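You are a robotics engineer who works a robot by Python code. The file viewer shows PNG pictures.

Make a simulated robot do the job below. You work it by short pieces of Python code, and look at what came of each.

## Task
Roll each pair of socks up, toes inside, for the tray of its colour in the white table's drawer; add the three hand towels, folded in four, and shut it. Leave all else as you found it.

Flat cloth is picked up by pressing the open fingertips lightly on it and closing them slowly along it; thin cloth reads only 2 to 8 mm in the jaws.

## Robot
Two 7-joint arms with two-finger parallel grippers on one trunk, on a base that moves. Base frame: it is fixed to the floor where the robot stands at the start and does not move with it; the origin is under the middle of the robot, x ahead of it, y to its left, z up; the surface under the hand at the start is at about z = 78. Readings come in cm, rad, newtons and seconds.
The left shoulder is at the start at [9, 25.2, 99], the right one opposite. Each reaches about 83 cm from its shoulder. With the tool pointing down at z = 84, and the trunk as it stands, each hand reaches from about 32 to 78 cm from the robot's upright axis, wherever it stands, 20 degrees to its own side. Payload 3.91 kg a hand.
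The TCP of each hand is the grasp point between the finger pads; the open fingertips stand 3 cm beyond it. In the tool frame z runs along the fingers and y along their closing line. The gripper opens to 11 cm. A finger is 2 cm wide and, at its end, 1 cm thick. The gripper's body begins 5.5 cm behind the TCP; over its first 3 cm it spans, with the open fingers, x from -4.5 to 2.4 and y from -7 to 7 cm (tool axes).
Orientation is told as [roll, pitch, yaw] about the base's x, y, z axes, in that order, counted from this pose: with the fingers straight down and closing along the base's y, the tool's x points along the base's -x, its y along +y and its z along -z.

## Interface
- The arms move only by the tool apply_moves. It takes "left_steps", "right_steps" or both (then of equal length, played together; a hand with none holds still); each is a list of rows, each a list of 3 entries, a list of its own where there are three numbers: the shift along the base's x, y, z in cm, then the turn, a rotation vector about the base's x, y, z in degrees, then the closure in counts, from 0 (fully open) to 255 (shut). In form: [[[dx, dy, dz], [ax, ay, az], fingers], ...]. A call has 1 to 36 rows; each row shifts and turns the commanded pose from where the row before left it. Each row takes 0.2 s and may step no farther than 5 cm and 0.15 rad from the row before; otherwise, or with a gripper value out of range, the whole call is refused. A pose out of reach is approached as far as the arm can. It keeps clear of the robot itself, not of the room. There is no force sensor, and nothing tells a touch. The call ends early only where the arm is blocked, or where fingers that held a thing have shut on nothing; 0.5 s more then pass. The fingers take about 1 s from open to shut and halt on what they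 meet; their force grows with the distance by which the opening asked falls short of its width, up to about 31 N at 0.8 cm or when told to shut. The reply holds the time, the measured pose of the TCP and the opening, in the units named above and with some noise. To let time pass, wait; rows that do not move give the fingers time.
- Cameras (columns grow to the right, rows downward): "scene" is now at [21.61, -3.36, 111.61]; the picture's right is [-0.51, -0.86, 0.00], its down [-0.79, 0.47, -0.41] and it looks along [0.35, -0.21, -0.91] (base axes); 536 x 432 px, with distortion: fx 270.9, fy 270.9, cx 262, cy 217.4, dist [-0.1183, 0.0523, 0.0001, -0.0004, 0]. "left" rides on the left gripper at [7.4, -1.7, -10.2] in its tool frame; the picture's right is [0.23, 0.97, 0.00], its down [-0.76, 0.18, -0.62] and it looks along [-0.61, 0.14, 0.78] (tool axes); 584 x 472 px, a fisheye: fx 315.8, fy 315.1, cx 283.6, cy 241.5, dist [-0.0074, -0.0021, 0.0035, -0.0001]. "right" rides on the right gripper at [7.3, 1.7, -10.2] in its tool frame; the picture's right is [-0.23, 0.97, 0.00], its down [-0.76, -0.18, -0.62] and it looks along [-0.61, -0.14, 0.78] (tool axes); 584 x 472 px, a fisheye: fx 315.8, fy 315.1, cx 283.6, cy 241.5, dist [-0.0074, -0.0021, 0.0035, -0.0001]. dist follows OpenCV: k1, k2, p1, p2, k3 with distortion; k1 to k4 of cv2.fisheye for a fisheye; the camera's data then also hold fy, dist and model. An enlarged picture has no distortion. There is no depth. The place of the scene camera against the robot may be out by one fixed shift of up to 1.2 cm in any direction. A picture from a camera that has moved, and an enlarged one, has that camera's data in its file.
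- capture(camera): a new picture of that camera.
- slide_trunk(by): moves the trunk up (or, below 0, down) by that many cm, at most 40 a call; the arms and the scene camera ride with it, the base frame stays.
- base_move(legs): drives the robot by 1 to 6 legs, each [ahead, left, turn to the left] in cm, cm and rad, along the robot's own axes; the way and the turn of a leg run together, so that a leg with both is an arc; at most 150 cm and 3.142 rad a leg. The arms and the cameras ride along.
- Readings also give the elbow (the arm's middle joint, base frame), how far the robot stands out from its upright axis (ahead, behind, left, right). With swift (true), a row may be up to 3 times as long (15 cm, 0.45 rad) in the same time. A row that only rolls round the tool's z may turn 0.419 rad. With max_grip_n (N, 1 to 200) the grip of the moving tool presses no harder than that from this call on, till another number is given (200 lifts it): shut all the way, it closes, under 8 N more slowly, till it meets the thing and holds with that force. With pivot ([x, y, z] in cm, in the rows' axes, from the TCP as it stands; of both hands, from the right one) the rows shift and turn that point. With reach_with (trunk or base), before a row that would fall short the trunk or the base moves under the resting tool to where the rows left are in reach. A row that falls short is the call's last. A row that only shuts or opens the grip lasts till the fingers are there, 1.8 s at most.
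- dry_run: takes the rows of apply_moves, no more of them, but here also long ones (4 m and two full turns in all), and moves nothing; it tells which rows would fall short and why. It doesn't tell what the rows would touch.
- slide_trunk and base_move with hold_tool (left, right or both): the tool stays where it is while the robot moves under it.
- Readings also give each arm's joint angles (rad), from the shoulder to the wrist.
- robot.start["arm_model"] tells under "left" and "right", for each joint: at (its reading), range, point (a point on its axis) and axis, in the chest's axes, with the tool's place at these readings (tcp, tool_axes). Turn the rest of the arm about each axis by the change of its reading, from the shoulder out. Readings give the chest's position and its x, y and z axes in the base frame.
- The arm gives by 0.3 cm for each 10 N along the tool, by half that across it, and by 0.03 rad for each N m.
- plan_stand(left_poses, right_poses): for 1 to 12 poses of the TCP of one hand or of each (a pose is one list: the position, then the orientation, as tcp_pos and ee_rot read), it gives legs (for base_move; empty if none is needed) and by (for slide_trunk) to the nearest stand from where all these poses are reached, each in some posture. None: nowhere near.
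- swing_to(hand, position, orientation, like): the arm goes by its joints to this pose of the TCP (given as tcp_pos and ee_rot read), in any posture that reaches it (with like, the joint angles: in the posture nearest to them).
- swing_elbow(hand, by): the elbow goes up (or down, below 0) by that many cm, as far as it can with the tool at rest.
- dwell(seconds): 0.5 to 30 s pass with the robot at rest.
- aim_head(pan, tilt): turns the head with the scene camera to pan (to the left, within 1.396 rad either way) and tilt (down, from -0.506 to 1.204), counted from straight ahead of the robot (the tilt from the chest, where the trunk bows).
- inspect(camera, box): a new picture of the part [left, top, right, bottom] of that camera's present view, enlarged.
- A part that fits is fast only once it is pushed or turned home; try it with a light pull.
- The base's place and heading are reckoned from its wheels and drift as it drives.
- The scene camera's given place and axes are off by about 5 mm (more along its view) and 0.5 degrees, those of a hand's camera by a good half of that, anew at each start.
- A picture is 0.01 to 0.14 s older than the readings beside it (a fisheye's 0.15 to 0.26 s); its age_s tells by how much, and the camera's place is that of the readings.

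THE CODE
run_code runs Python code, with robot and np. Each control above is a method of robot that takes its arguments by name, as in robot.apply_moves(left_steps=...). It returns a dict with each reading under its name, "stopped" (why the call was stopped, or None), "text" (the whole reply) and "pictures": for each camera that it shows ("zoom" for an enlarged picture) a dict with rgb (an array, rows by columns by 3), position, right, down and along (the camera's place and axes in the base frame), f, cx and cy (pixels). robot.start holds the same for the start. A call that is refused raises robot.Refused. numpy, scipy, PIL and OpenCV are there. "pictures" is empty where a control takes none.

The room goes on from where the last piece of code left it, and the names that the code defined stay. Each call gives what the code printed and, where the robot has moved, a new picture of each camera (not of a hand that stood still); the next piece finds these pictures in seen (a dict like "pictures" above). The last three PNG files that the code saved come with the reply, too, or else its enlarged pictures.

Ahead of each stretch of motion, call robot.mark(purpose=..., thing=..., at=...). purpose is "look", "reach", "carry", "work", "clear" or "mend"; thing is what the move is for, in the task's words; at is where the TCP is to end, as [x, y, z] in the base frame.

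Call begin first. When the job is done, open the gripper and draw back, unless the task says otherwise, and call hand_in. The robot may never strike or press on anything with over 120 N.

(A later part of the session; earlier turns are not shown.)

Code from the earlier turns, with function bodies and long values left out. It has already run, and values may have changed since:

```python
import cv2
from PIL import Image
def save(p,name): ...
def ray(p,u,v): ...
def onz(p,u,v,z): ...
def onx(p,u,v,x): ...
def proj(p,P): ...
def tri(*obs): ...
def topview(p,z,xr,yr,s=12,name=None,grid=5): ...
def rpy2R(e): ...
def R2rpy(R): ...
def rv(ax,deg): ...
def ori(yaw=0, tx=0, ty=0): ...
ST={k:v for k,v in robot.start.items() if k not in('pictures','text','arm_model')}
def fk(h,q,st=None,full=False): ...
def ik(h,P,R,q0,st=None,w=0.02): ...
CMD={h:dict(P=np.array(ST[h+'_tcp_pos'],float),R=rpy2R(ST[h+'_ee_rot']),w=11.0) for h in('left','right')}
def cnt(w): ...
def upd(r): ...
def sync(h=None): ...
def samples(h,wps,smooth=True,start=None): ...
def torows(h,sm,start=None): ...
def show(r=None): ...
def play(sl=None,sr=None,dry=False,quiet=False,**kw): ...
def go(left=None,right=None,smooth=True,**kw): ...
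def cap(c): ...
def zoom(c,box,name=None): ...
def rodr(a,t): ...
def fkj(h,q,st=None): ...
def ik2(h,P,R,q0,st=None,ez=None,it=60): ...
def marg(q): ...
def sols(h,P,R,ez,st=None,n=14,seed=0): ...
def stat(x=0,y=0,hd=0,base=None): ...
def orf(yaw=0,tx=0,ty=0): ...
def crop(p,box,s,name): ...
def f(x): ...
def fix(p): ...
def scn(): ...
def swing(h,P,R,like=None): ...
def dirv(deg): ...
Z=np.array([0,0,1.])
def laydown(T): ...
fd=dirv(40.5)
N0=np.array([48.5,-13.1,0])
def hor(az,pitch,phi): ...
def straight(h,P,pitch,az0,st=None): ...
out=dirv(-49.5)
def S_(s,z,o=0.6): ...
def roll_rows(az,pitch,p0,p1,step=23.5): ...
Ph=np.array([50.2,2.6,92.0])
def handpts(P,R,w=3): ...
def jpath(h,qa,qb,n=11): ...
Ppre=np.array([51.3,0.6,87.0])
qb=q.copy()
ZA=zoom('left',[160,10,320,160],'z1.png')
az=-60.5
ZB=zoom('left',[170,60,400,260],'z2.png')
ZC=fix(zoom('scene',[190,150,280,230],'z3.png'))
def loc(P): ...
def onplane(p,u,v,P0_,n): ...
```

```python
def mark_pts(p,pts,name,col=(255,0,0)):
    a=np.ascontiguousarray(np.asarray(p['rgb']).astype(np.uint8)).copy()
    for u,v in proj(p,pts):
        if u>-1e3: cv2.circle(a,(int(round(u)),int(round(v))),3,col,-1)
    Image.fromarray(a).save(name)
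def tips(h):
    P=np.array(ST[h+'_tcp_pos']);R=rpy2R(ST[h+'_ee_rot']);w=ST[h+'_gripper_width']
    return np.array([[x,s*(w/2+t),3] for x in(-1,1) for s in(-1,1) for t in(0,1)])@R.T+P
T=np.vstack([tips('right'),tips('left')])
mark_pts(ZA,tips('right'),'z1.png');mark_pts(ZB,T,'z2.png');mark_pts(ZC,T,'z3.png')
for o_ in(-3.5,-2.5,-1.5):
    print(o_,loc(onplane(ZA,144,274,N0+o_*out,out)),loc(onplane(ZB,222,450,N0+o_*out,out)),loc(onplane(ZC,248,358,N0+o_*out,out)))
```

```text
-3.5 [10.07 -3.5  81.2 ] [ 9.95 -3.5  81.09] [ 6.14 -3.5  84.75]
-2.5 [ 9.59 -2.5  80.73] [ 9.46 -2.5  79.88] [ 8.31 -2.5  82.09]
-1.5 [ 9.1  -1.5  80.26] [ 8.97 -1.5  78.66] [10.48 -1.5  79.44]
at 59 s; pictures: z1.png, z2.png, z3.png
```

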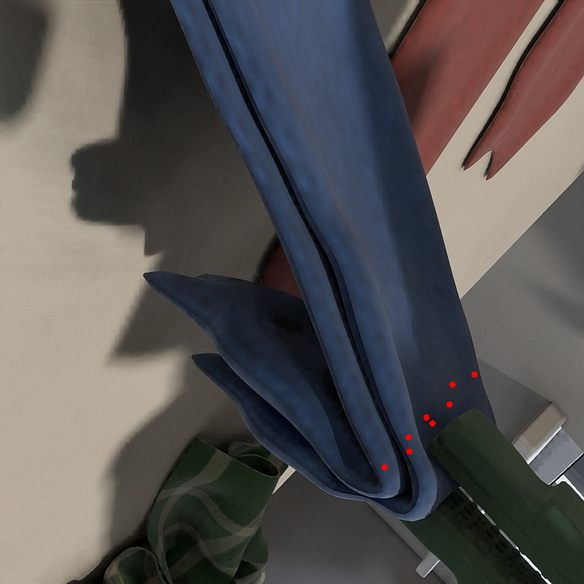

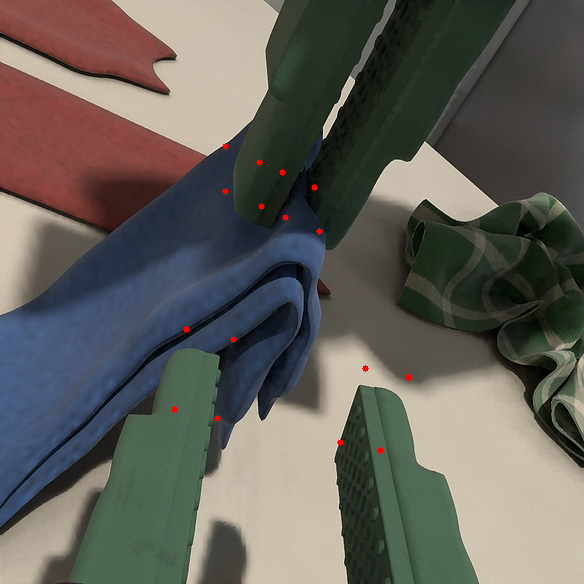

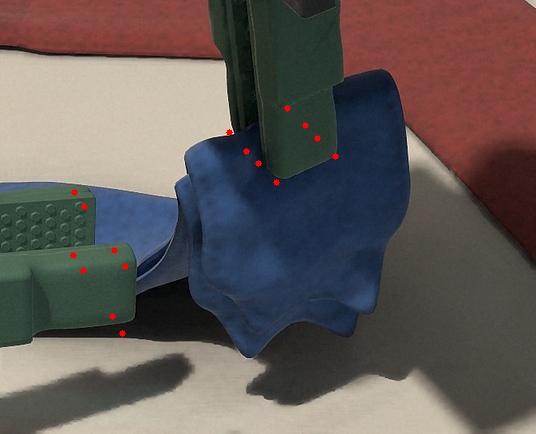

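```python
COFF={'left':np.array([0.19,-0.32]),'right':np.array([0.,0.])}
def hfix(p,h):
    p=dict(p);p['position']=np.array(p['position'])+COFF[h][0]*np.array(p['right'])+COFF[h][1]*np.array(p['down']);return p
A_,B_=hfix(ZA,'left'),hfix(ZB,'left')
for k,o in {'lowtip':[(A_,144,274),(B_,222,450)],'uptip':[(A_,193,355),(B_,263,419)],'ridge':[(A_,415,520),(B_,300,243)],'ridge_low':[(A_,380,497),(B_,297,281)],'finger':[(A_,430,445),(B_,262,226)]}.items():
    X,e=tri(*o);print(k,X,loc(X),e)
print([loc(onplane(A_,u,v,N0-2.6*out,out)) for u,v in[(210,335),(290,400),(375,470),(345,400),(305,300),(265,205),(215,90)]])
zr=zoom('right',[200,80,400,260]);mark_pts(zr,np.vstack([tips('right'),tips('left')]),'z1.png')
```

```text
lowtip [54.21 -4.63 80.82] [ 9.84 -2.73 80.82] [0.22, 0.22]
uptip [53.88 -5.25 82.42] [ 9.19 -2.48 82.42] [0.23, 0.23]
ridge [54.83 -3.69 88.54] [10.93 -3.05 88.54] [0.08, 0.08]
ridge_low [54.6  -3.94 87.62] [10.59 -3.   87.62] [0.01, 0.01]
finger [56.42 -4.68 87.53] [11.49 -1.26 87.53] [0.13, 0.13]
[array([10.15, -2.6 , 82.59]), array([10.46, -2.6 , 84.74]), array([10.78, -2.6 , 87.11]), array([11.4 , -2.6 , 85.68]), array([12.26, -2.6 , 83.86]), array([12.98, -2.6 , 82.25]), array([13.74, -2.6 , 80.46])]
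at 59 s; pictures: z1.png
```

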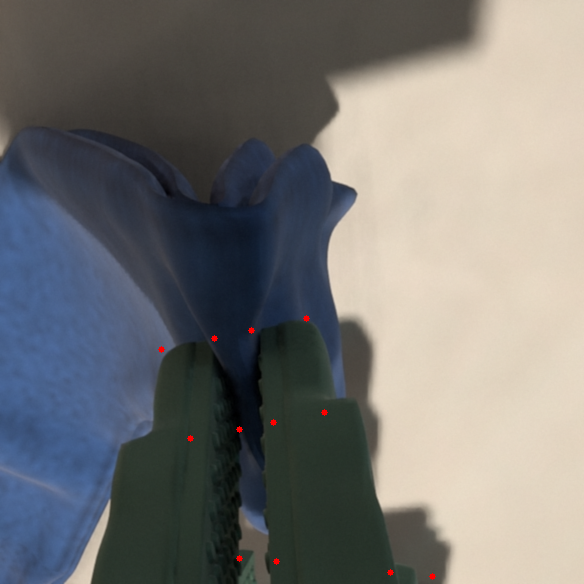

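```python
print('outer pts',[ (loc(x[0]),x[1]) for x in [tri((zr,357,193),(ZC,375,312)),tri((zr,305,145),(ZC,392,72))]])
Rr=orf(-59,0,-10);F=S_(7.3,87.8,0.9)
go(right=[(F-3*Rr[:,2],Rr,0,6)])
ZB=hfix(zoom('left',[190,60,420,260],'z2.png'),'left');ZC=fix(zoom('scene',[200,155,290,235],'z3.png'));ZR=zoom('right',[200,80,400,260],'z1.png')
```

```text
outer pts [(array([ 8.07,  1.87, 81.69]), [0.02, 0.02]), (array([ 9.6 ,  4.45, 88.64]), [0.67, 0.67])]
left [51.33  0.64 87.  ] err [0.03 0.04 0.  ] rot err [ 0.14 -0.05 -0.22] w 2.92 q [ 2.35  1.14 -1.98  2.2   2.48 -0.01  2.38] elb [25.09, 40.8, 100.19]
right [54.99 -9.54 90.8 ] err [ 0.09 -0.05  0.05] rot err [-0.02  0.19  0.1 ] w 0.68 q [ 2.35  0.1  -1.46  1.24 -1.32  1.63  2.21] elb [42.0, -38.99, 104.29]
t 60.6 base [0.01, -13.3, 0.004] chest [7.33, -13.53, 100.24]
at 61 s; pictures: scene, right, z2.png, z3.png, z1.png
```

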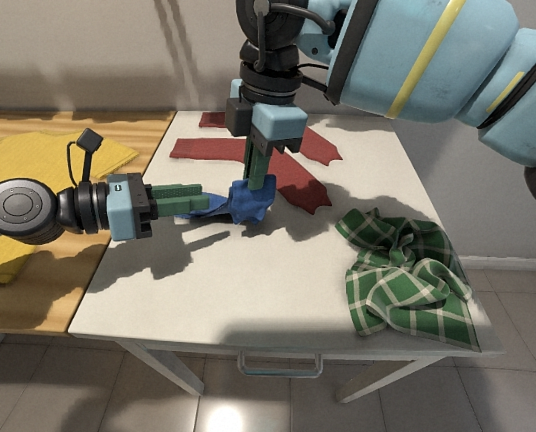

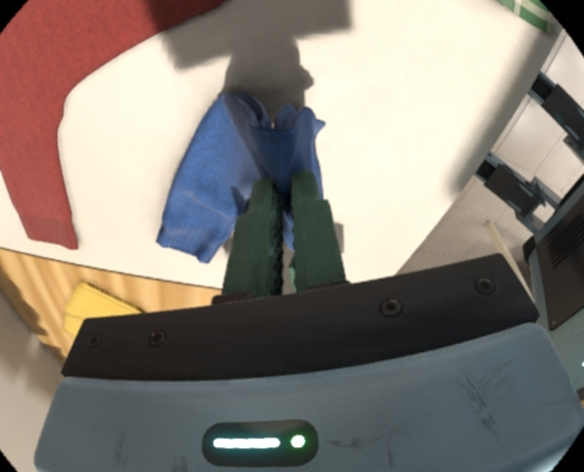

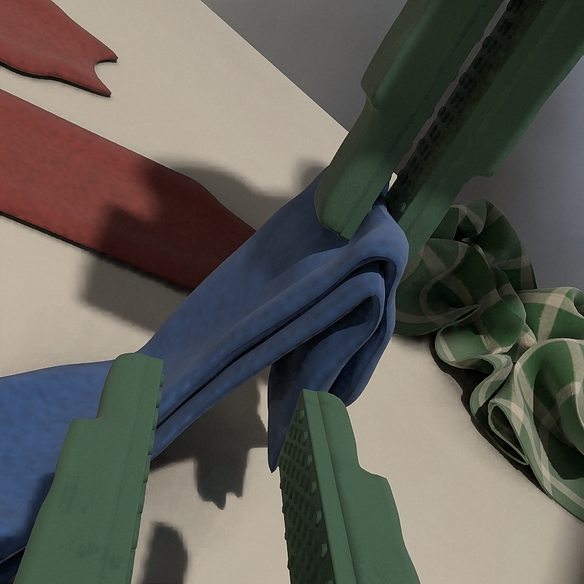

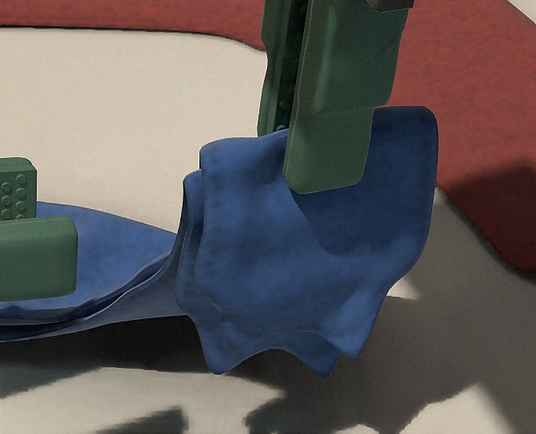

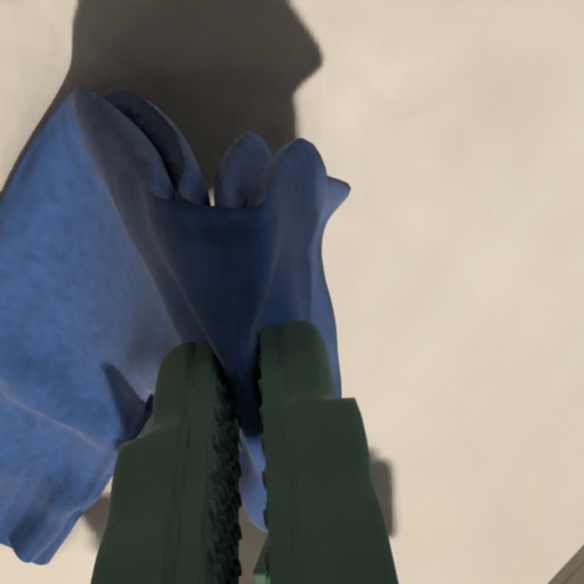

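```python
for k,o in {'lowin':[(ZB,272,472),(ZC,220,375)],'upout':[(ZR,351,188),(ZC,358,357)],'ridge':[(ZB,388,245),(ZC,205,145)],'lowridge':[(ZB,372,278),(ZC,190,178)],'fing':[(ZB,349,240),(ZC,262,135)],'ridgeout':[(ZR,235,207),(ZC,425,108)]}.items():
    X,e=tri(*o);print(k,X,loc(X),e)
for o_ in(-2.8,-2.0):
  print(o_,'toe edge',[loc(onplane(ZB,u,v,N0+o_*out,out)) for u,v in[(272,472),(325,390),(365,335),(380,295)]])
  print(o_,'tail edge',[loc(onplane(ZB,u,v,N0+o_*out,out)) for u,v in[(340,310),(280,355),(215,400),(155,455)]])
print(loc(CMD['left']['P']))
```

```text
lowin [51.49 -6.7  81.75] [ 6.43 -2.92 81.75] [0.31, 0.31]
upout [ 52.48 -10.82  82.31] [ 4.51  0.85 82.31] [0.0, 0.0]
ridge [53.   -6.76 89.48] [ 7.54 -1.9  89.48] [0.13, 0.13]
lowridge [52.68 -6.38 88.71] [ 7.55 -2.4  88.71] [0.03, 0.03]
fing [54.24 -7.95 88.55] [ 7.71 -0.19 88.55] [0.38, 0.38]
ridgeout [ 56.16 -12.48  88.59] [ 6.23  4.51 88.59] [0.22, 0.22]
-2.8 toe edge [array([ 6.05, -2.8 , 81.15]), array([ 6.65, -2.8 , 85.21]), array([ 6.85, -2.8 , 87.38]), array([ 7.3 , -2.8 , 88.59])]
-2.8 tail edge [array([ 7.92, -2.8 , 87.8 ]), array([ 8.52, -2.8 , 85.86]), array([ 9.33, -2.8 , 83.57]), array([ 9.95, -2.8 , 80.49])]
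-2.0 toe edge [array([ 5.43, -2.  , 80.21]), array([ 6.07, -2.  , 84.53]), array([ 6.28, -2.  , 86.83]), array([ 6.76, -2.  , 88.11])]
-2.0 tail edge [array([ 7.42, -2.  , 87.27]), array([ 8.05, -2.  , 85.21]), array([ 8.92, -2.  , 82.78]), array([ 9.58, -2.  , 79.51])]
[11.03 -8.6  87.  ]
at 61 s; pictures: none, as the robot has not moved
```

```python
def G(s,o,z): return N0+s*fd+o*out+z*Z
Pi=G(4.3,-0.9,84.8)
q,az,ph,el,_=straight('left',Pi,15,-60);print(q,az,ph,el)
az=-67.5;Ri=hor(az,15,370);d_=Ri[:,2]
w=[(Pi-6.8*d_,Ri,4.0,5),(Pi-3.5*d_,Ri,4.0,3)]
r=go(left=w+[(Pi,Ri,4,3)],dry=True,smooth=False)
if 'every row' in r['text']:
    go(left=w,smooth=False)
    ZB=hfix(zoom('left',[190,60,420,260],'z2.png'),'left');ZC=fix(zoom('scene',[200,155,290,235],'z3.png'))
```

```text
[ 2.2   0.85 -1.87  2.07 -1.5   0.    0.  ] -71.26204817664855 0.22092798744023803 [32.98 34.79 98.1 ]
left rows 11 max step 1.17 max deg 1.92
every row is in reach
left [49.86 -6.49 85.68] err [-0.03  0.01 -0.03] rot err [ 0.07 -0.03  0.19] w 4.1 q [ 2.31  0.95 -1.98  2.18  2.44  0.07  2.33] elb [30.5, 37.09, 100.18]
right [54.99 -9.54 90.81] err [ 0.09 -0.05  0.06] rot err [0.03 0.22 0.21] w 0.68 q [ 2.35  0.1  -1.46  1.24 -1.32  1.63  2.21] elb [42.0, -38.99, 104.29]
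t 63.6 base [0.01, -13.31, 0.004] chest [7.32, -13.54, 100.24]
at 64 s; pictures: scene, left, z2.png, z3.png
```

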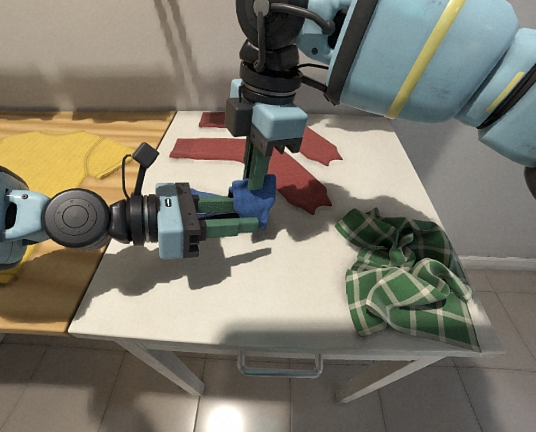

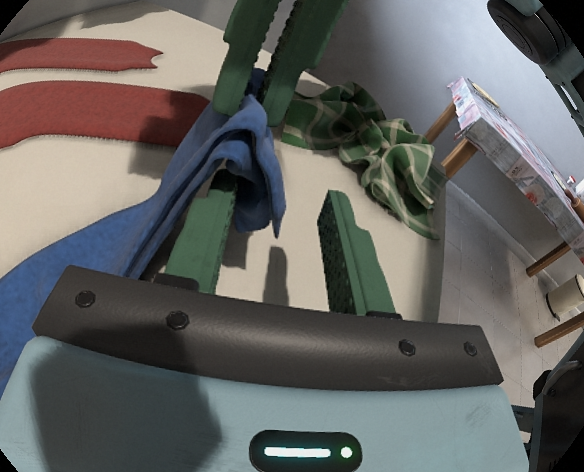

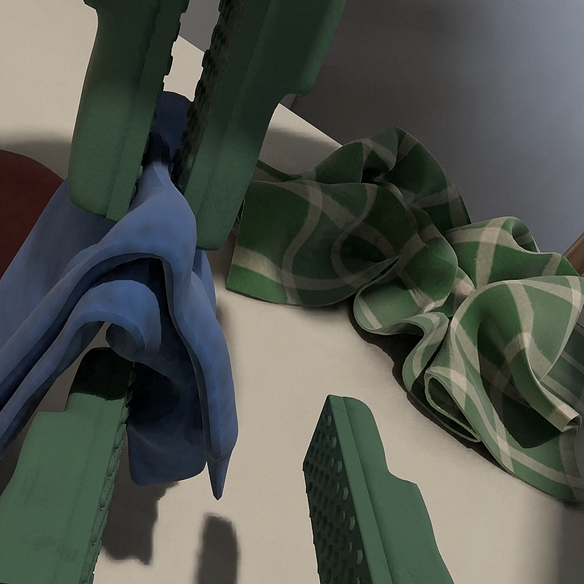

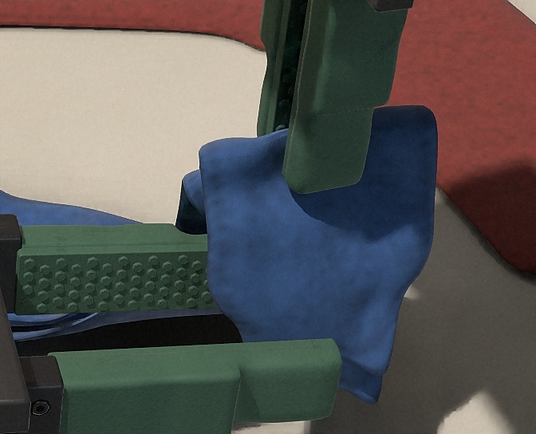

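```python
robot.mark(purpose="mend", thing="blue socks' toes", at=[52.6,-9,84.8])
sd=dirv(az+90)
go(left=[(Pi-6.8*d_+0.3*sd,Ri,4.0,3),(Pi-6.5*d_+1.4*sd,Ri,4.0,2),(Pi-5.0*d_+1.4*sd,Ri,4.0,2)],smooth=False)
ZB=hfix(zoom('left',[170,60,400,260],'z2.png'),'left');ZC=fix(zoom('scene',[200,155,290,235],'z3.png'))
```

```text
left [50.66 -4.64 86.04] err [ 0.03 -0.01 -0.05] rot err [ 0.04 -0.01  0.08] w 4.1 q [ 2.25  1.   -1.9   2.15  2.42 -0.02  2.32] elb [28.99, 38.3, 99.1]
right [55.   -9.56 90.8 ] err [ 0.1  -0.07  0.05] rot err [-0.02  0.19  0.15] w 0.68 q [ 2.35  0.1  -1.46  1.24 -1.32  1.63  2.21] elb [42.0, -38.99, 104.29]
t 65.7 base [0.01, -13.31, 0.004] chest [7.33, -13.55, 100.24]
at 66 s; pictures: scene, left, z2.png, z3.png
```

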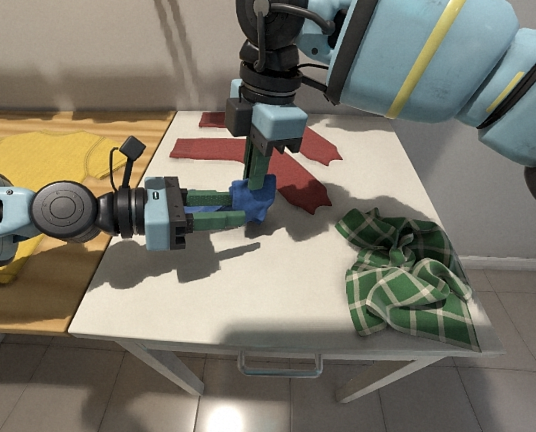

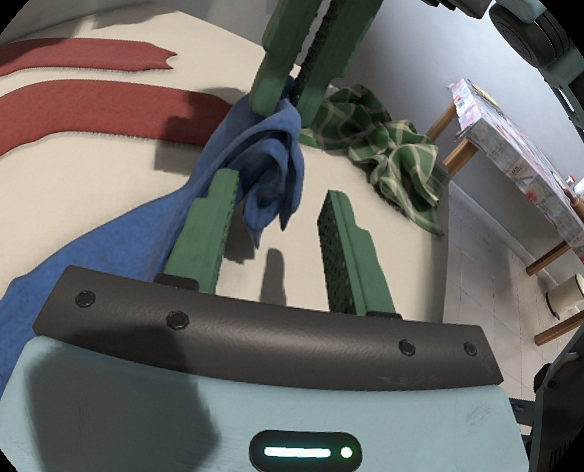

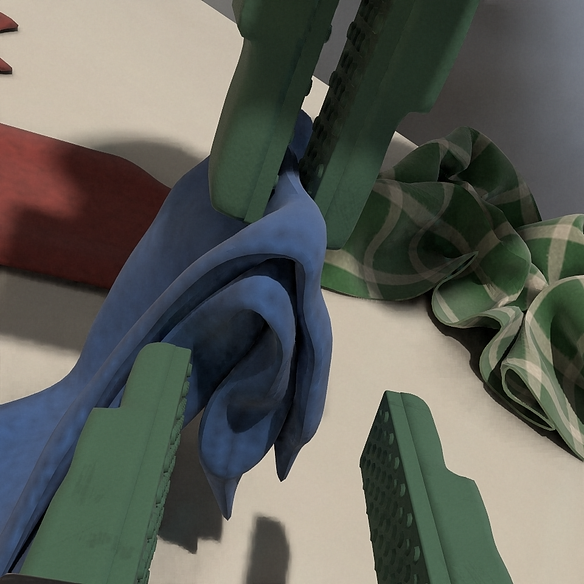

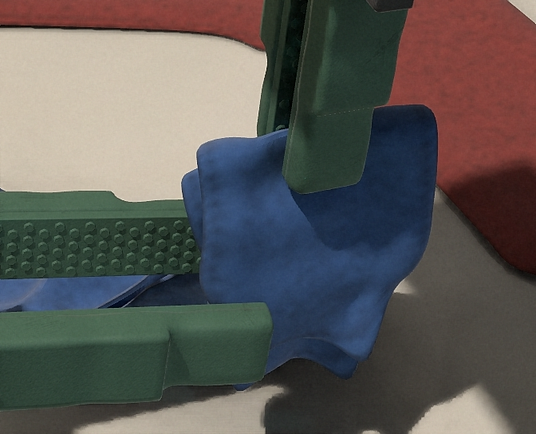

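```python
robot.mark(purpose="reach", thing="blue socks' toes", at=[52.6,-9,84.8])
go(left=[(Pi+1.4*sd,Ri,4.0,5)],smooth=False)
ZB=hfix(zoom('left',[170,60,400,260],'z2.png'),'left');ZC=fix(zoom('scene',[200,155,290,235],'z3.png'));ZR=zoom('right',[200,80,400,260],'z1.png')
```

```text
left [52.41 -9.1  84.81] err [-0.07 -0.01  0.01] rot err [ 0.07 -0.03  0.19] w 4.1 q [ 2.26  0.84 -1.94  2.07  2.44  0.08  2.33] elb [33.2, 34.49, 99.28]
right [54.98 -9.55 90.82] err [ 0.08 -0.06  0.07] rot err [-0.02  0.19  0.15] w 0.67 q [ 2.35  0.1  -1.46  1.24 -1.32  1.63  2.21] elb [42.0, -38.99, 104.29]
t 67.5 base [0.01, -13.3, 0.004] chest [7.32, -13.54, 100.24]
at 68 s; pictures: scene, left, z2.png, z3.png, z1.png
```

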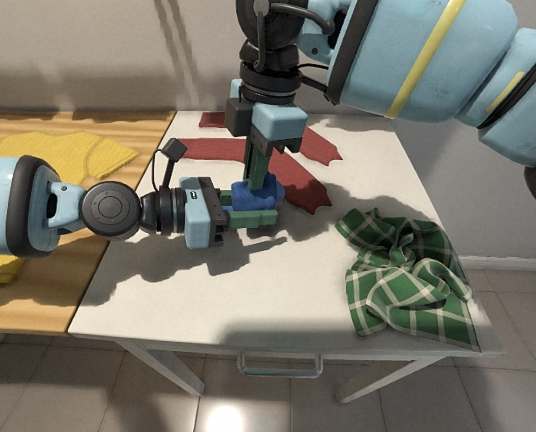

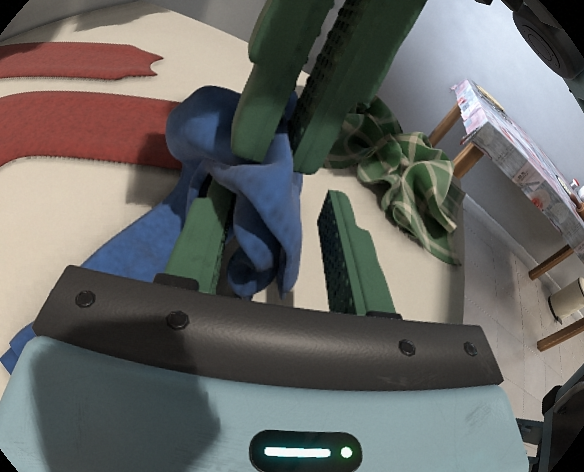

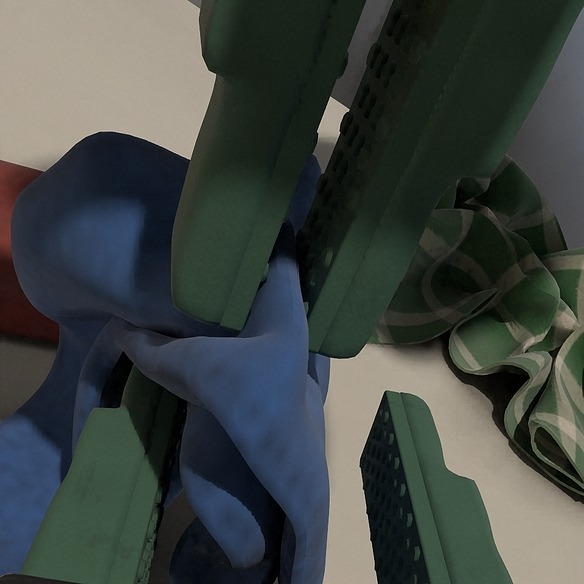

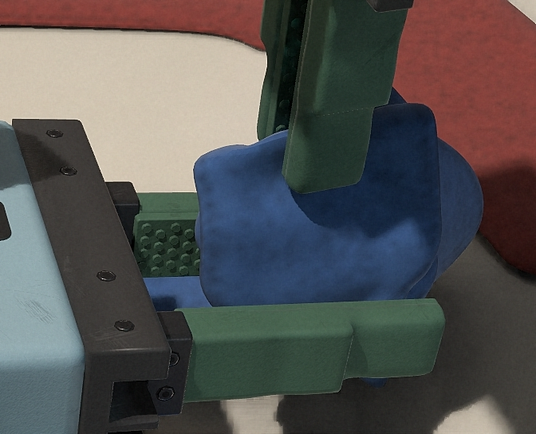

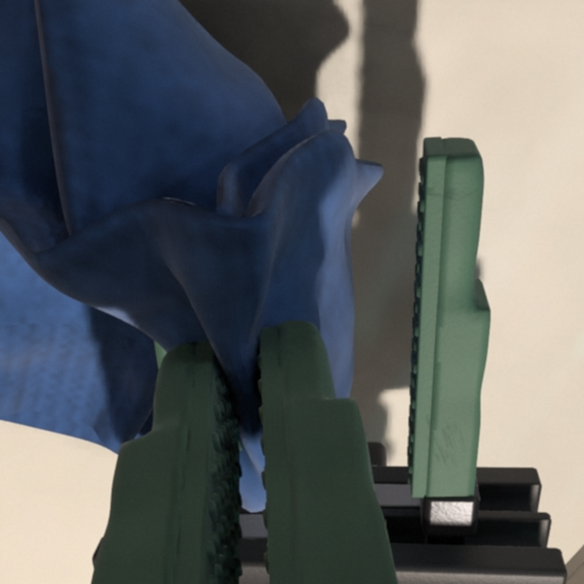

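```python
go(left=[(Pi+1.4*sd-0.9*d_,Ri,0,6),(None,None,0,2)],smooth=False)
ZB=hfix(zoom('left',[130,50,400,290],'z2.png'),'left');ZC=fix(zoom('scene',[200,155,300,245],'z3.png'));ZR=zoom('right',[150,50,400,280],'z1.png')
```

```text
left [52.12 -8.33 85.05] err [-0.03 -0.05  0.02] rot err [ 0.1  -0.05  0.3 ] w 0.49 q [ 2.27  0.86 -1.94  2.09  2.44  0.07  2.33] elb [32.6, 35.21, 99.5]
right [54.97 -9.53 90.81] err [ 0.07 -0.04  0.06] rot err [-0.02  0.19  0.15] w 0.67 q [ 2.35  0.1  -1.46  1.24 -1.32  1.63  2.21] elb [42.0, -38.99, 104.29]
t 69.5 base [0.01, -13.31, 0.004] chest [7.32, -13.54, 100.24]
at 70 s; pictures: scene, left, z2.png, z3.png, z1.png
```

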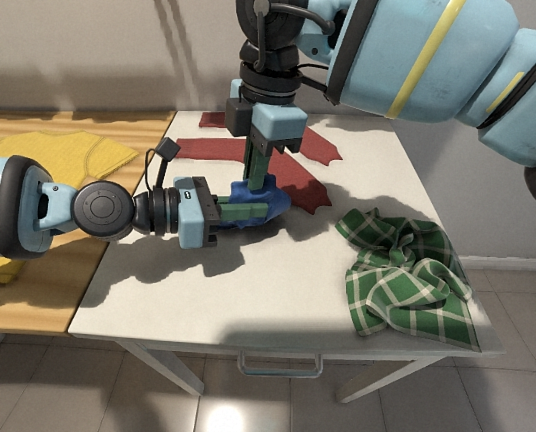

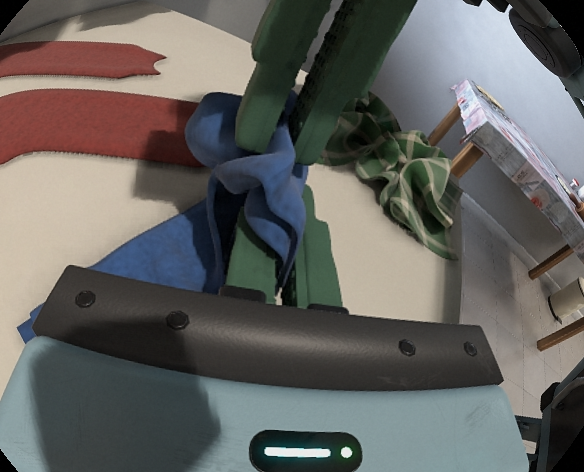

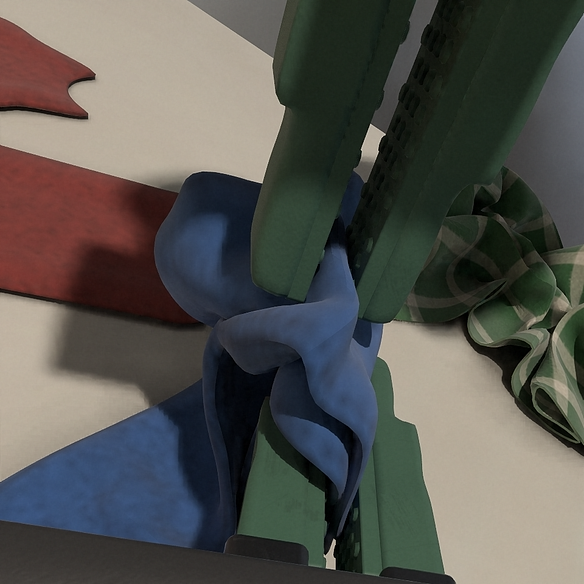

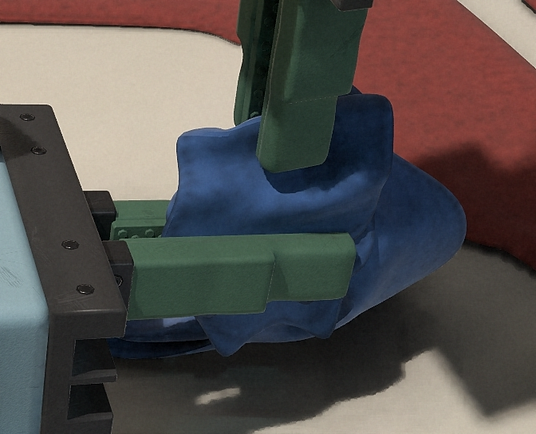

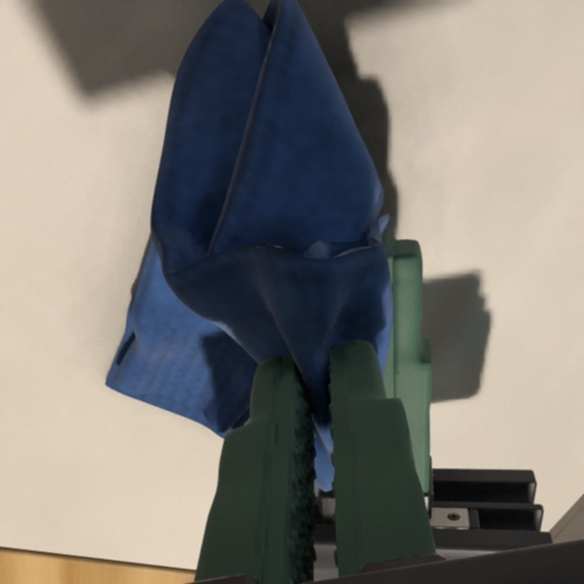

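```python
robot.mark(purpose="work", thing="blue socks", at=[54,-8,96])
dl=np.array([1.5,0.5,11.0])
pl=CMD['left']['P'].copy();pr=CMD['right']['P'].copy()
sd=dirv(az+90)
wl=[(pl+dl,None,0,8)];wr=[(pr+dl+2.0*sd-0.4*Z,None,0,8)]
r=go(left=wl,right=wr,dry=True)
if 'every row' in r['text']:
    go(left=wl,right=wr)
    ZB=hfix(zoom('left',[130,50,400,290],'z2.png'),'left');ZC=fix(zoom('scene',[180,90,320,240],'z3.png'));ZR=zoom('right',[150,50,400,280],'z1.png')
```

```text
left rows 8 max step 1.39 max deg 0.0
right rows 8 max step 1.4 max deg 0.0
every row is in reach
left [53.75 -7.76 96.14] err [0.1  0.02 0.11] rot err [0.18 0.31 0.2 ] w 0.5 q [ 2.62  0.85 -2.01  2.07  2.6  -0.06  2.46] elb [31.21, 35.1, 107.51]
right [ 58.12  -8.26 101.38] err [-0.13 -0.04  0.03] rot err [0.08 0.25 0.04] w 0.63 q [ 2.52 -0.1  -1.4   0.76 -1.26  1.83  2.  ] elb [39.9, -32.3, 110.0]
t 72.7 base [-0.0, -13.31, 0.004] chest [7.31, -13.55, 100.24]
at 73 s; pictures: scene, right, left, z2.png, z3.png, z1.png
```

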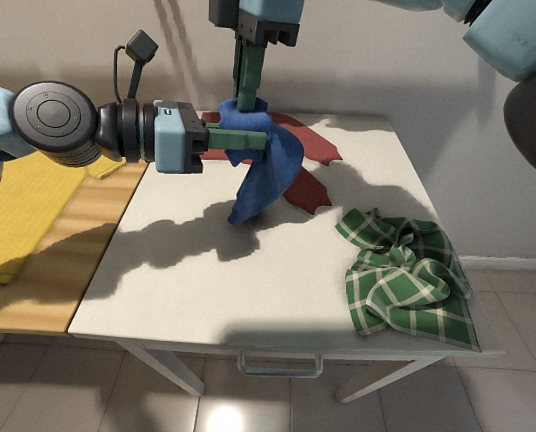

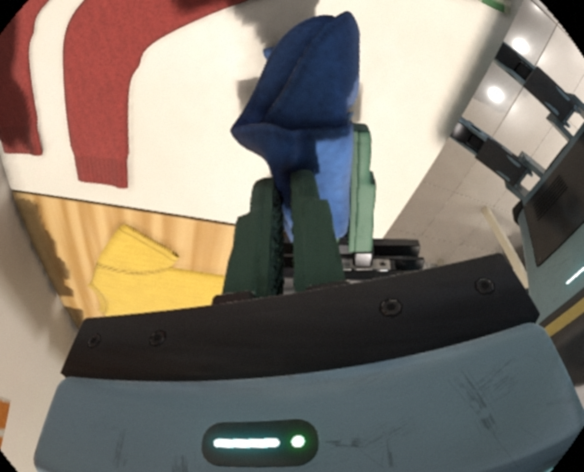

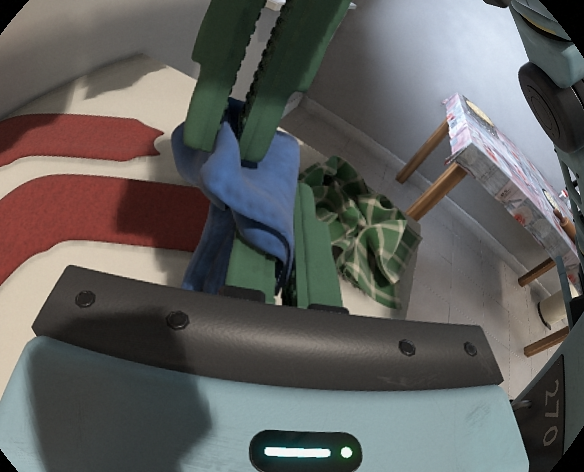

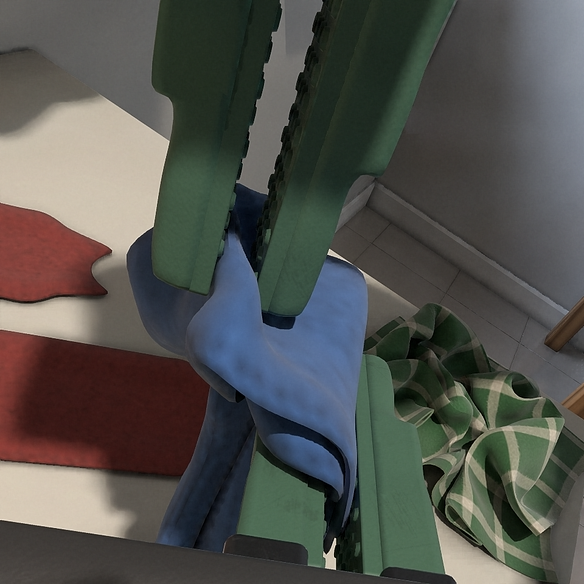

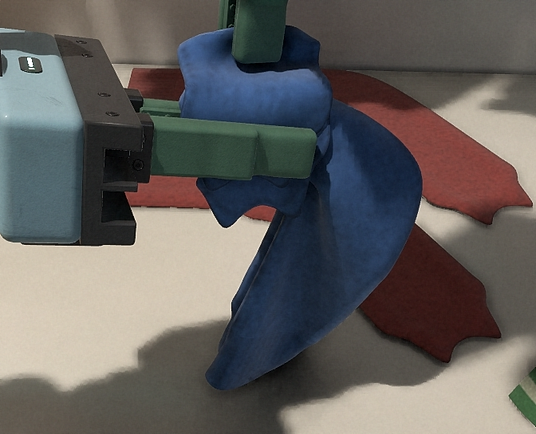

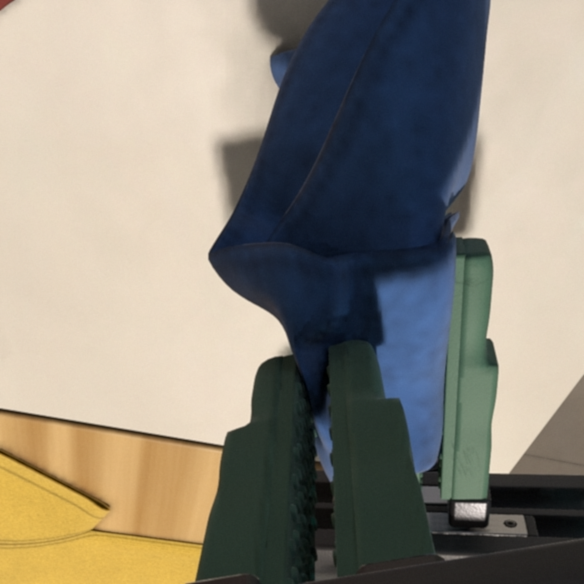

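```python
robot.mark(purpose="mend", thing="blue socks", at=[53,-6,90])
pl=CMD['left']['P'].copy()
go(left=[(pl,None,3.0,3),(pl-3.0*d_-2.5*Z,None,4.0,4),(pl-3.5*d_-7*Z-1.0*sd,None,4.0,4)])
ZB=hfix(zoom('left',[130,0,400,260],'z2.png'),'left');ZC=fix(zoom('scene',[180,90,320,240],'z3.png'));ZR=zoom('right',[150,50,400,280],'z1.png')
```

```text
left [51.41 -5.1  90.01] err [-0.02 -0.06  0.07] rot err [0.1  0.09 0.14] w 4.01 q [ 2.42  0.98 -1.97  2.15  2.51 -0.03  2.35] elb [29.38, 37.8, 102.53]
right [ 58.34  -8.25 101.39] err [ 0.09 -0.03  0.04] rot err [ 0.07  0.04 -0.11] w 0.32 q [ 2.53 -0.1  -1.4   0.75 -1.27  1.83  1.99] elb [39.89, -32.19, 110.0]
t 80.9 base [0.01, -13.3, 0.004] chest [7.33, -13.55, 100.24]
at 81 s; pictures: scene, right, left, z2.png, z3.png, z1.png
```

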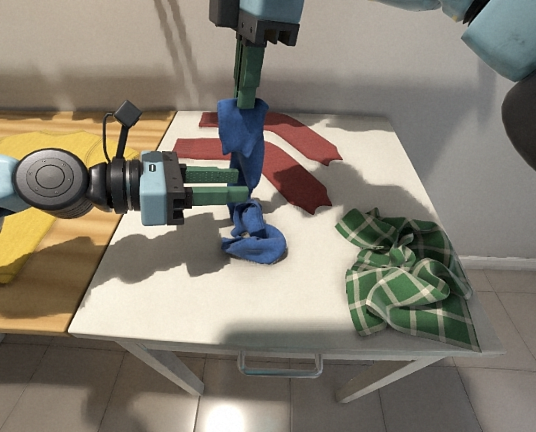

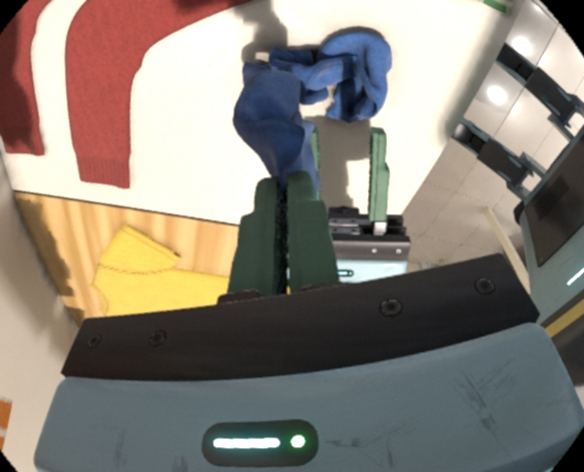

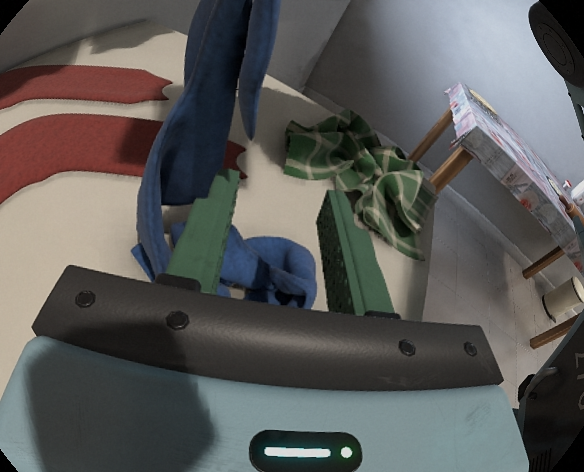

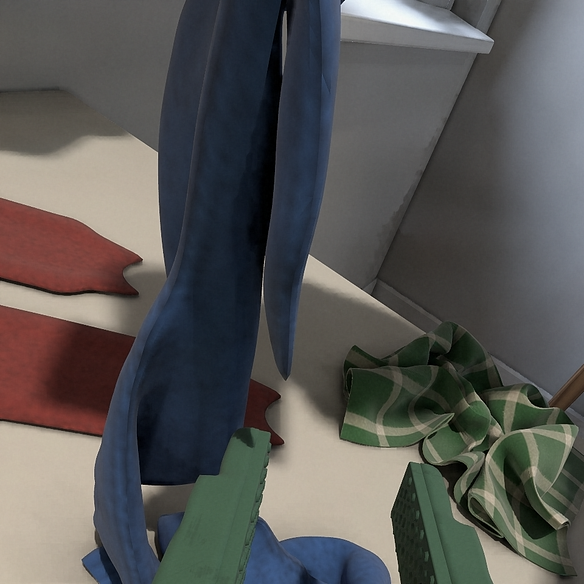

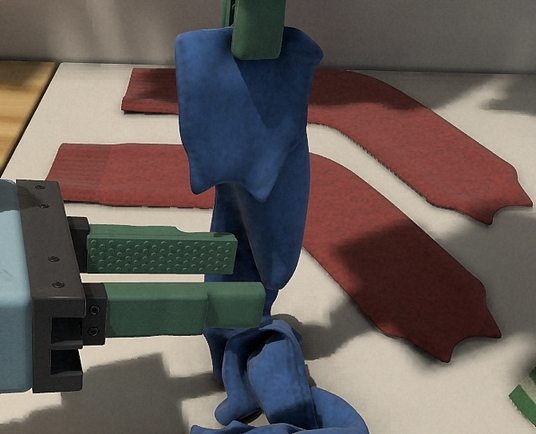

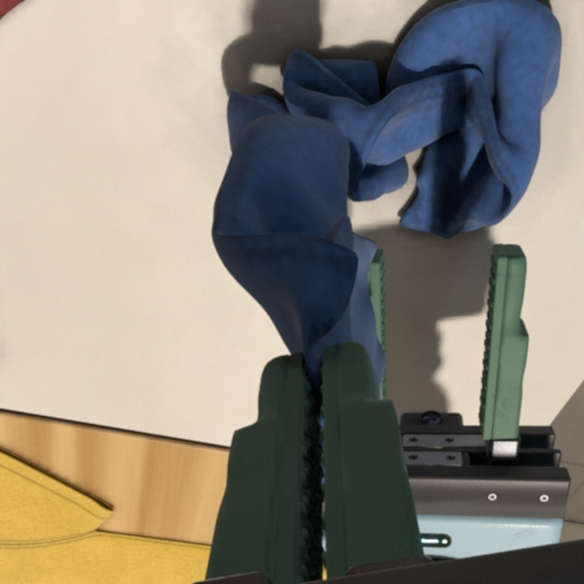

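```python
ZR=zoom('right',[230,10,410,150],'z1.png');ZC=fix(zoom('scene',[205,180,305,275],'z3.png'));ZB=hfix(zoom('left',[110,150,340,330],'z2.png'),'left')
```

```text
at 81 s; pictures: z1.png, z3.png, z2.png
```

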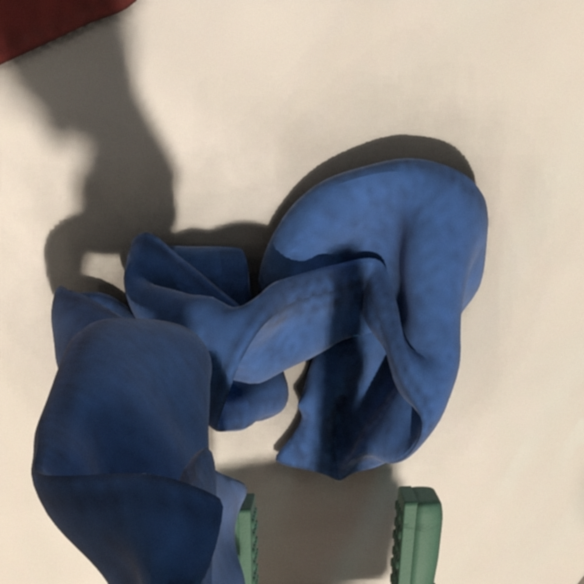

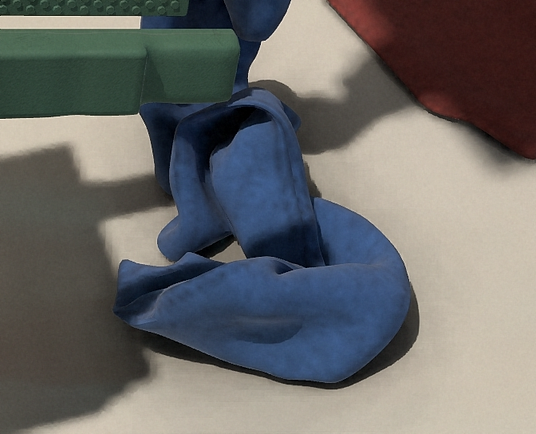

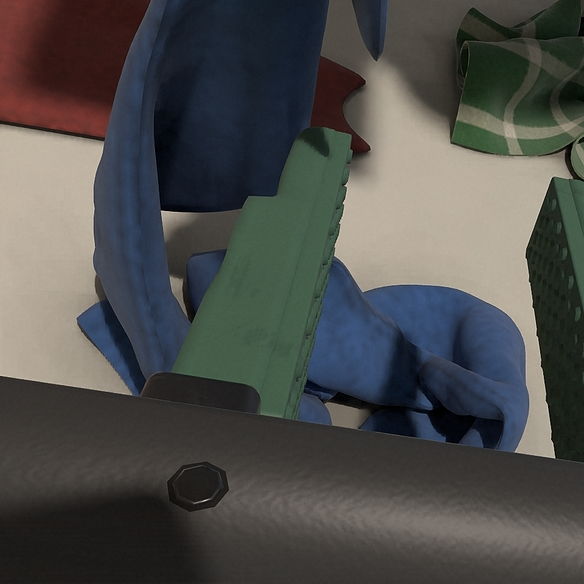

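```python
robot.mark(purpose="mend", thing="blue socks", at=[56,-24,106])
pl=CMD['left']['P'].copy();pr=CMD['right']['P'].copy()
wr=[(pr+[0.5,-2,4],orf(-59,5,0),0,4),([57,-25,106.5],orf(-50,15,0),0,7)]
wl=[(pl-2*d_+2*Z-1.5*sd,None,4,4)]
r=go(left=wl,right=wr,dry=True)
if 'every row' in r['text']:
    go(left=wl,right=wr)
    ZC=fix(zoom('scene',[205,180,305,275],'z3.png'));ZB=hfix(zoom('left',[130,150,360,330],'z2.png'),'left')
    topview(ZC,79,(44,64),(-17,3),36,'t1.png',grid=2)
```

```text
left rows 11 max step 0.88 max deg 0.0
right rows 11 max step 3.06 max deg 2.79
every row is in reach
left [49.31 -3.88 92.5 ] err [ 0.01 -0.05  0.04] rot err [0.12 0.15 0.2 ] w 4.01 q [ 2.58  1.03 -2.06  2.24  2.54 -0.04  2.39] elb [27.18, 38.98, 104.81]
right [ 57.08 -25.   106.51] err [ 0.08 -0.    0.01] rot err [ 0.18  0.14 -0.11] w 0.32 q [ 2.61  0.47 -1.38  1.43 -1.33  1.74  1.91] elb [37.3, -51.12, 111.69]
t 83.9 base [0.01, -13.3, 0.004] chest [7.35, -13.51, 100.2]
at 84 s; pictures: scene, right, left, z3.png, z2.png, t1.png
```

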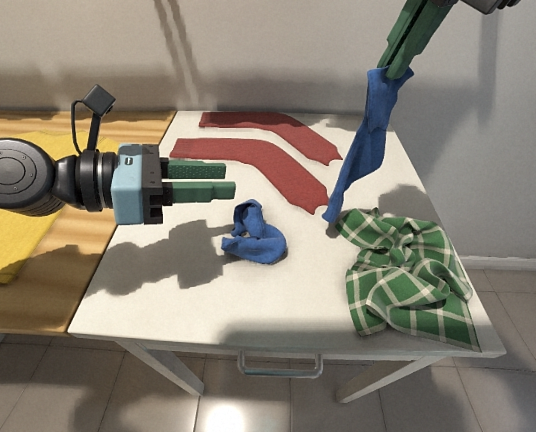

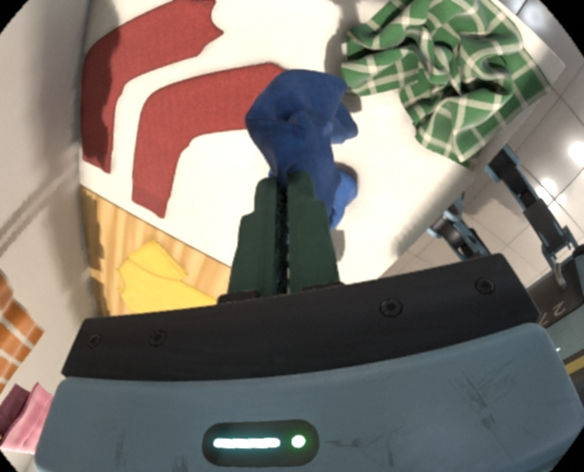

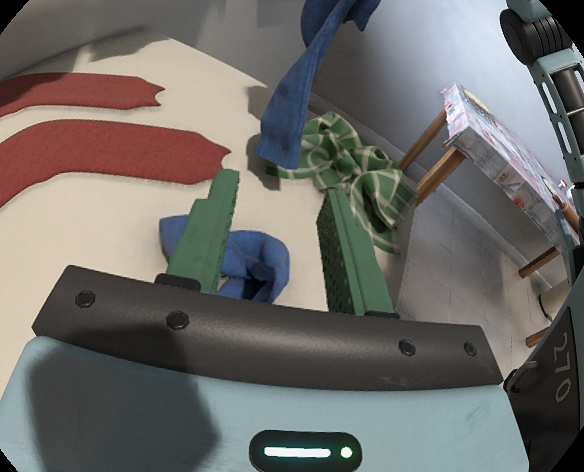

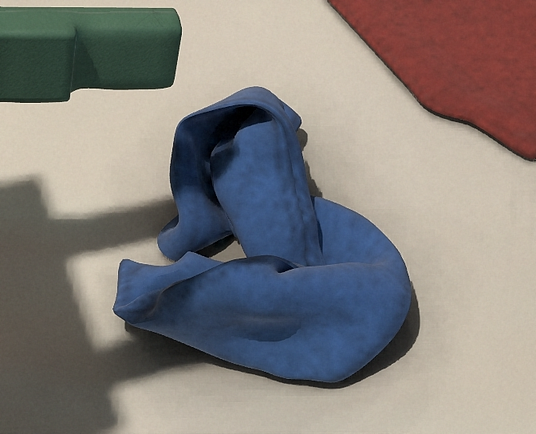

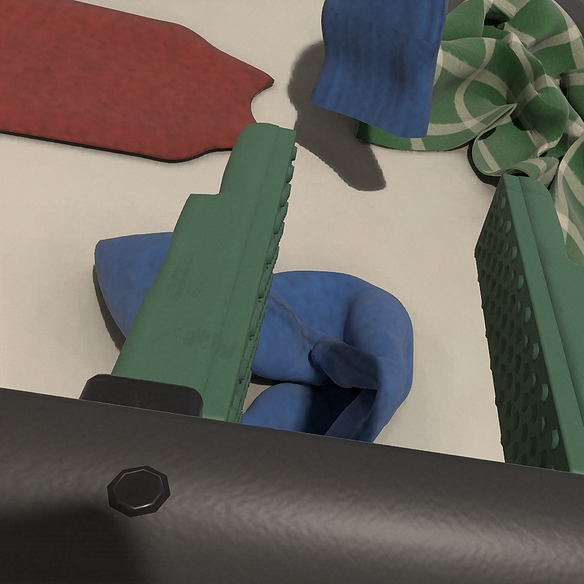

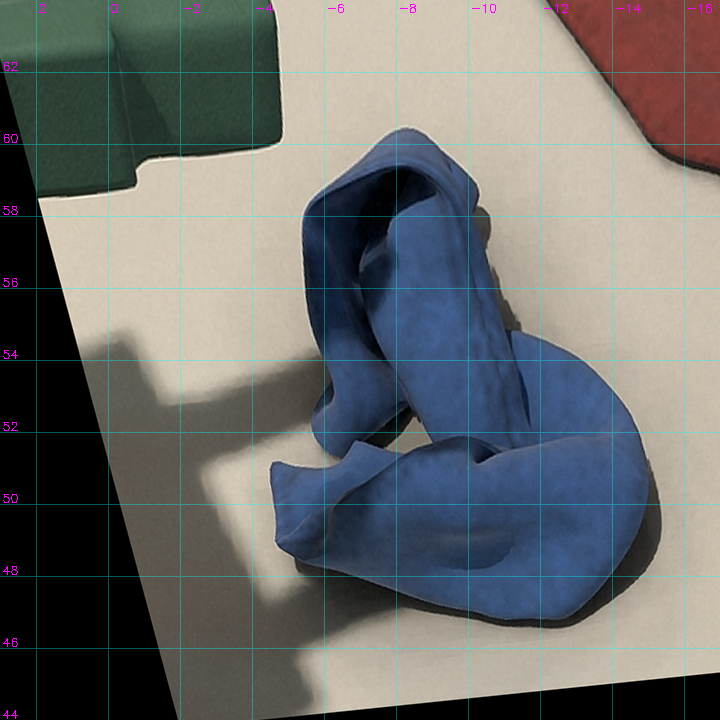

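```python
robot.mark(purpose="mend", thing="fallen blue sock", at=[49.5,-6,88])
Pt=np.array([49.0,-5.0,89.5])
c=[x for x in sols('left',Pt,ori(0),106,n=20) if x[5]<0 and x[1]<1.57 and x[2]<0];print(c)
jpath('left',np.array(ST['left_joint angles']),c[0],6)
swing('left',Pt,ori(0),c[0])
ZB=hfix(zoom('left',[160,70,400,280],'z2.png'),'left')
```

```text
[array([ 2.43,  0.47, -1.56,  1.8 ,  1.79, -1.63,  1.34])]
  0.0 [49.3  -3.9  92.54] axis [ 0.37 -0.89 -0.26] cam [ 0.26 -0.17  0.95] low 88.6 wrist [42.25 13.03 97.51] elb [ 27.25  39.02 104.76]
  0.2 [47.04 -6.87 91.08] axis [ 0.13 -0.88 -0.45] cam [-0.1  -0.46  0.88] low 88.5 wrist [44.61  9.94 99.61] elb [ 30.21  36.6  105.5 ]
  0.4 [45.77 -7.85 89.29] axis [-0.04 -0.75 -0.66] cam [-0.49 -0.56  0.67] low 85.8 wrist [ 46.48   6.44 101.79] elb [ 32.92  33.85 105.97]
  0.6 [45.9  -7.43 88.06] axis [-0.1  -0.53 -0.84] cam [-0.79 -0.47  0.39] low 84.2 wrist [ 47.82   2.69 104.03] elb [ 35.33  30.83 106.2 ]
  0.8 [47.2  -6.3  88.04] axis [-0.08 -0.27 -0.96] cam [-0.96 -0.25  0.15] low 84.4 wrist [ 48.64  -1.17 106.27] elb [ 37.4   27.58 106.2 ]
  1.0 [49.  -5.  89.5] axis [ 0.  0. -1.] cam [-1. -0. -0.] low 86.5 wrist [ 49.    -4.99 108.5 ] elb [ 39.11  24.14 106.  ]
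left [48.97 -5.04 89.52] err [-0.03 -0.04  0.02] rot err [-0.17 -0.    0.11] w 4.01 q [ 2.39  0.47 -1.52  1.8   1.76 -1.66  1.35] elb [39.29, 24.1, 105.09]
right [ 57.09 -25.02 106.51] err [ 0.09 -0.02  0.01] rot err [ 0.18  0.14 -0.11] w 0.32 q [ 2.61  0.47 -1.38  1.43 -1.33  1.73  1.91] elb [37.29, -51.1, 111.8]
t 87.9 base [0.01, -13.3, 0.004] chest [7.32, -13.52, 100.32]
at 88 s; pictures: scene, left, z2.png
```

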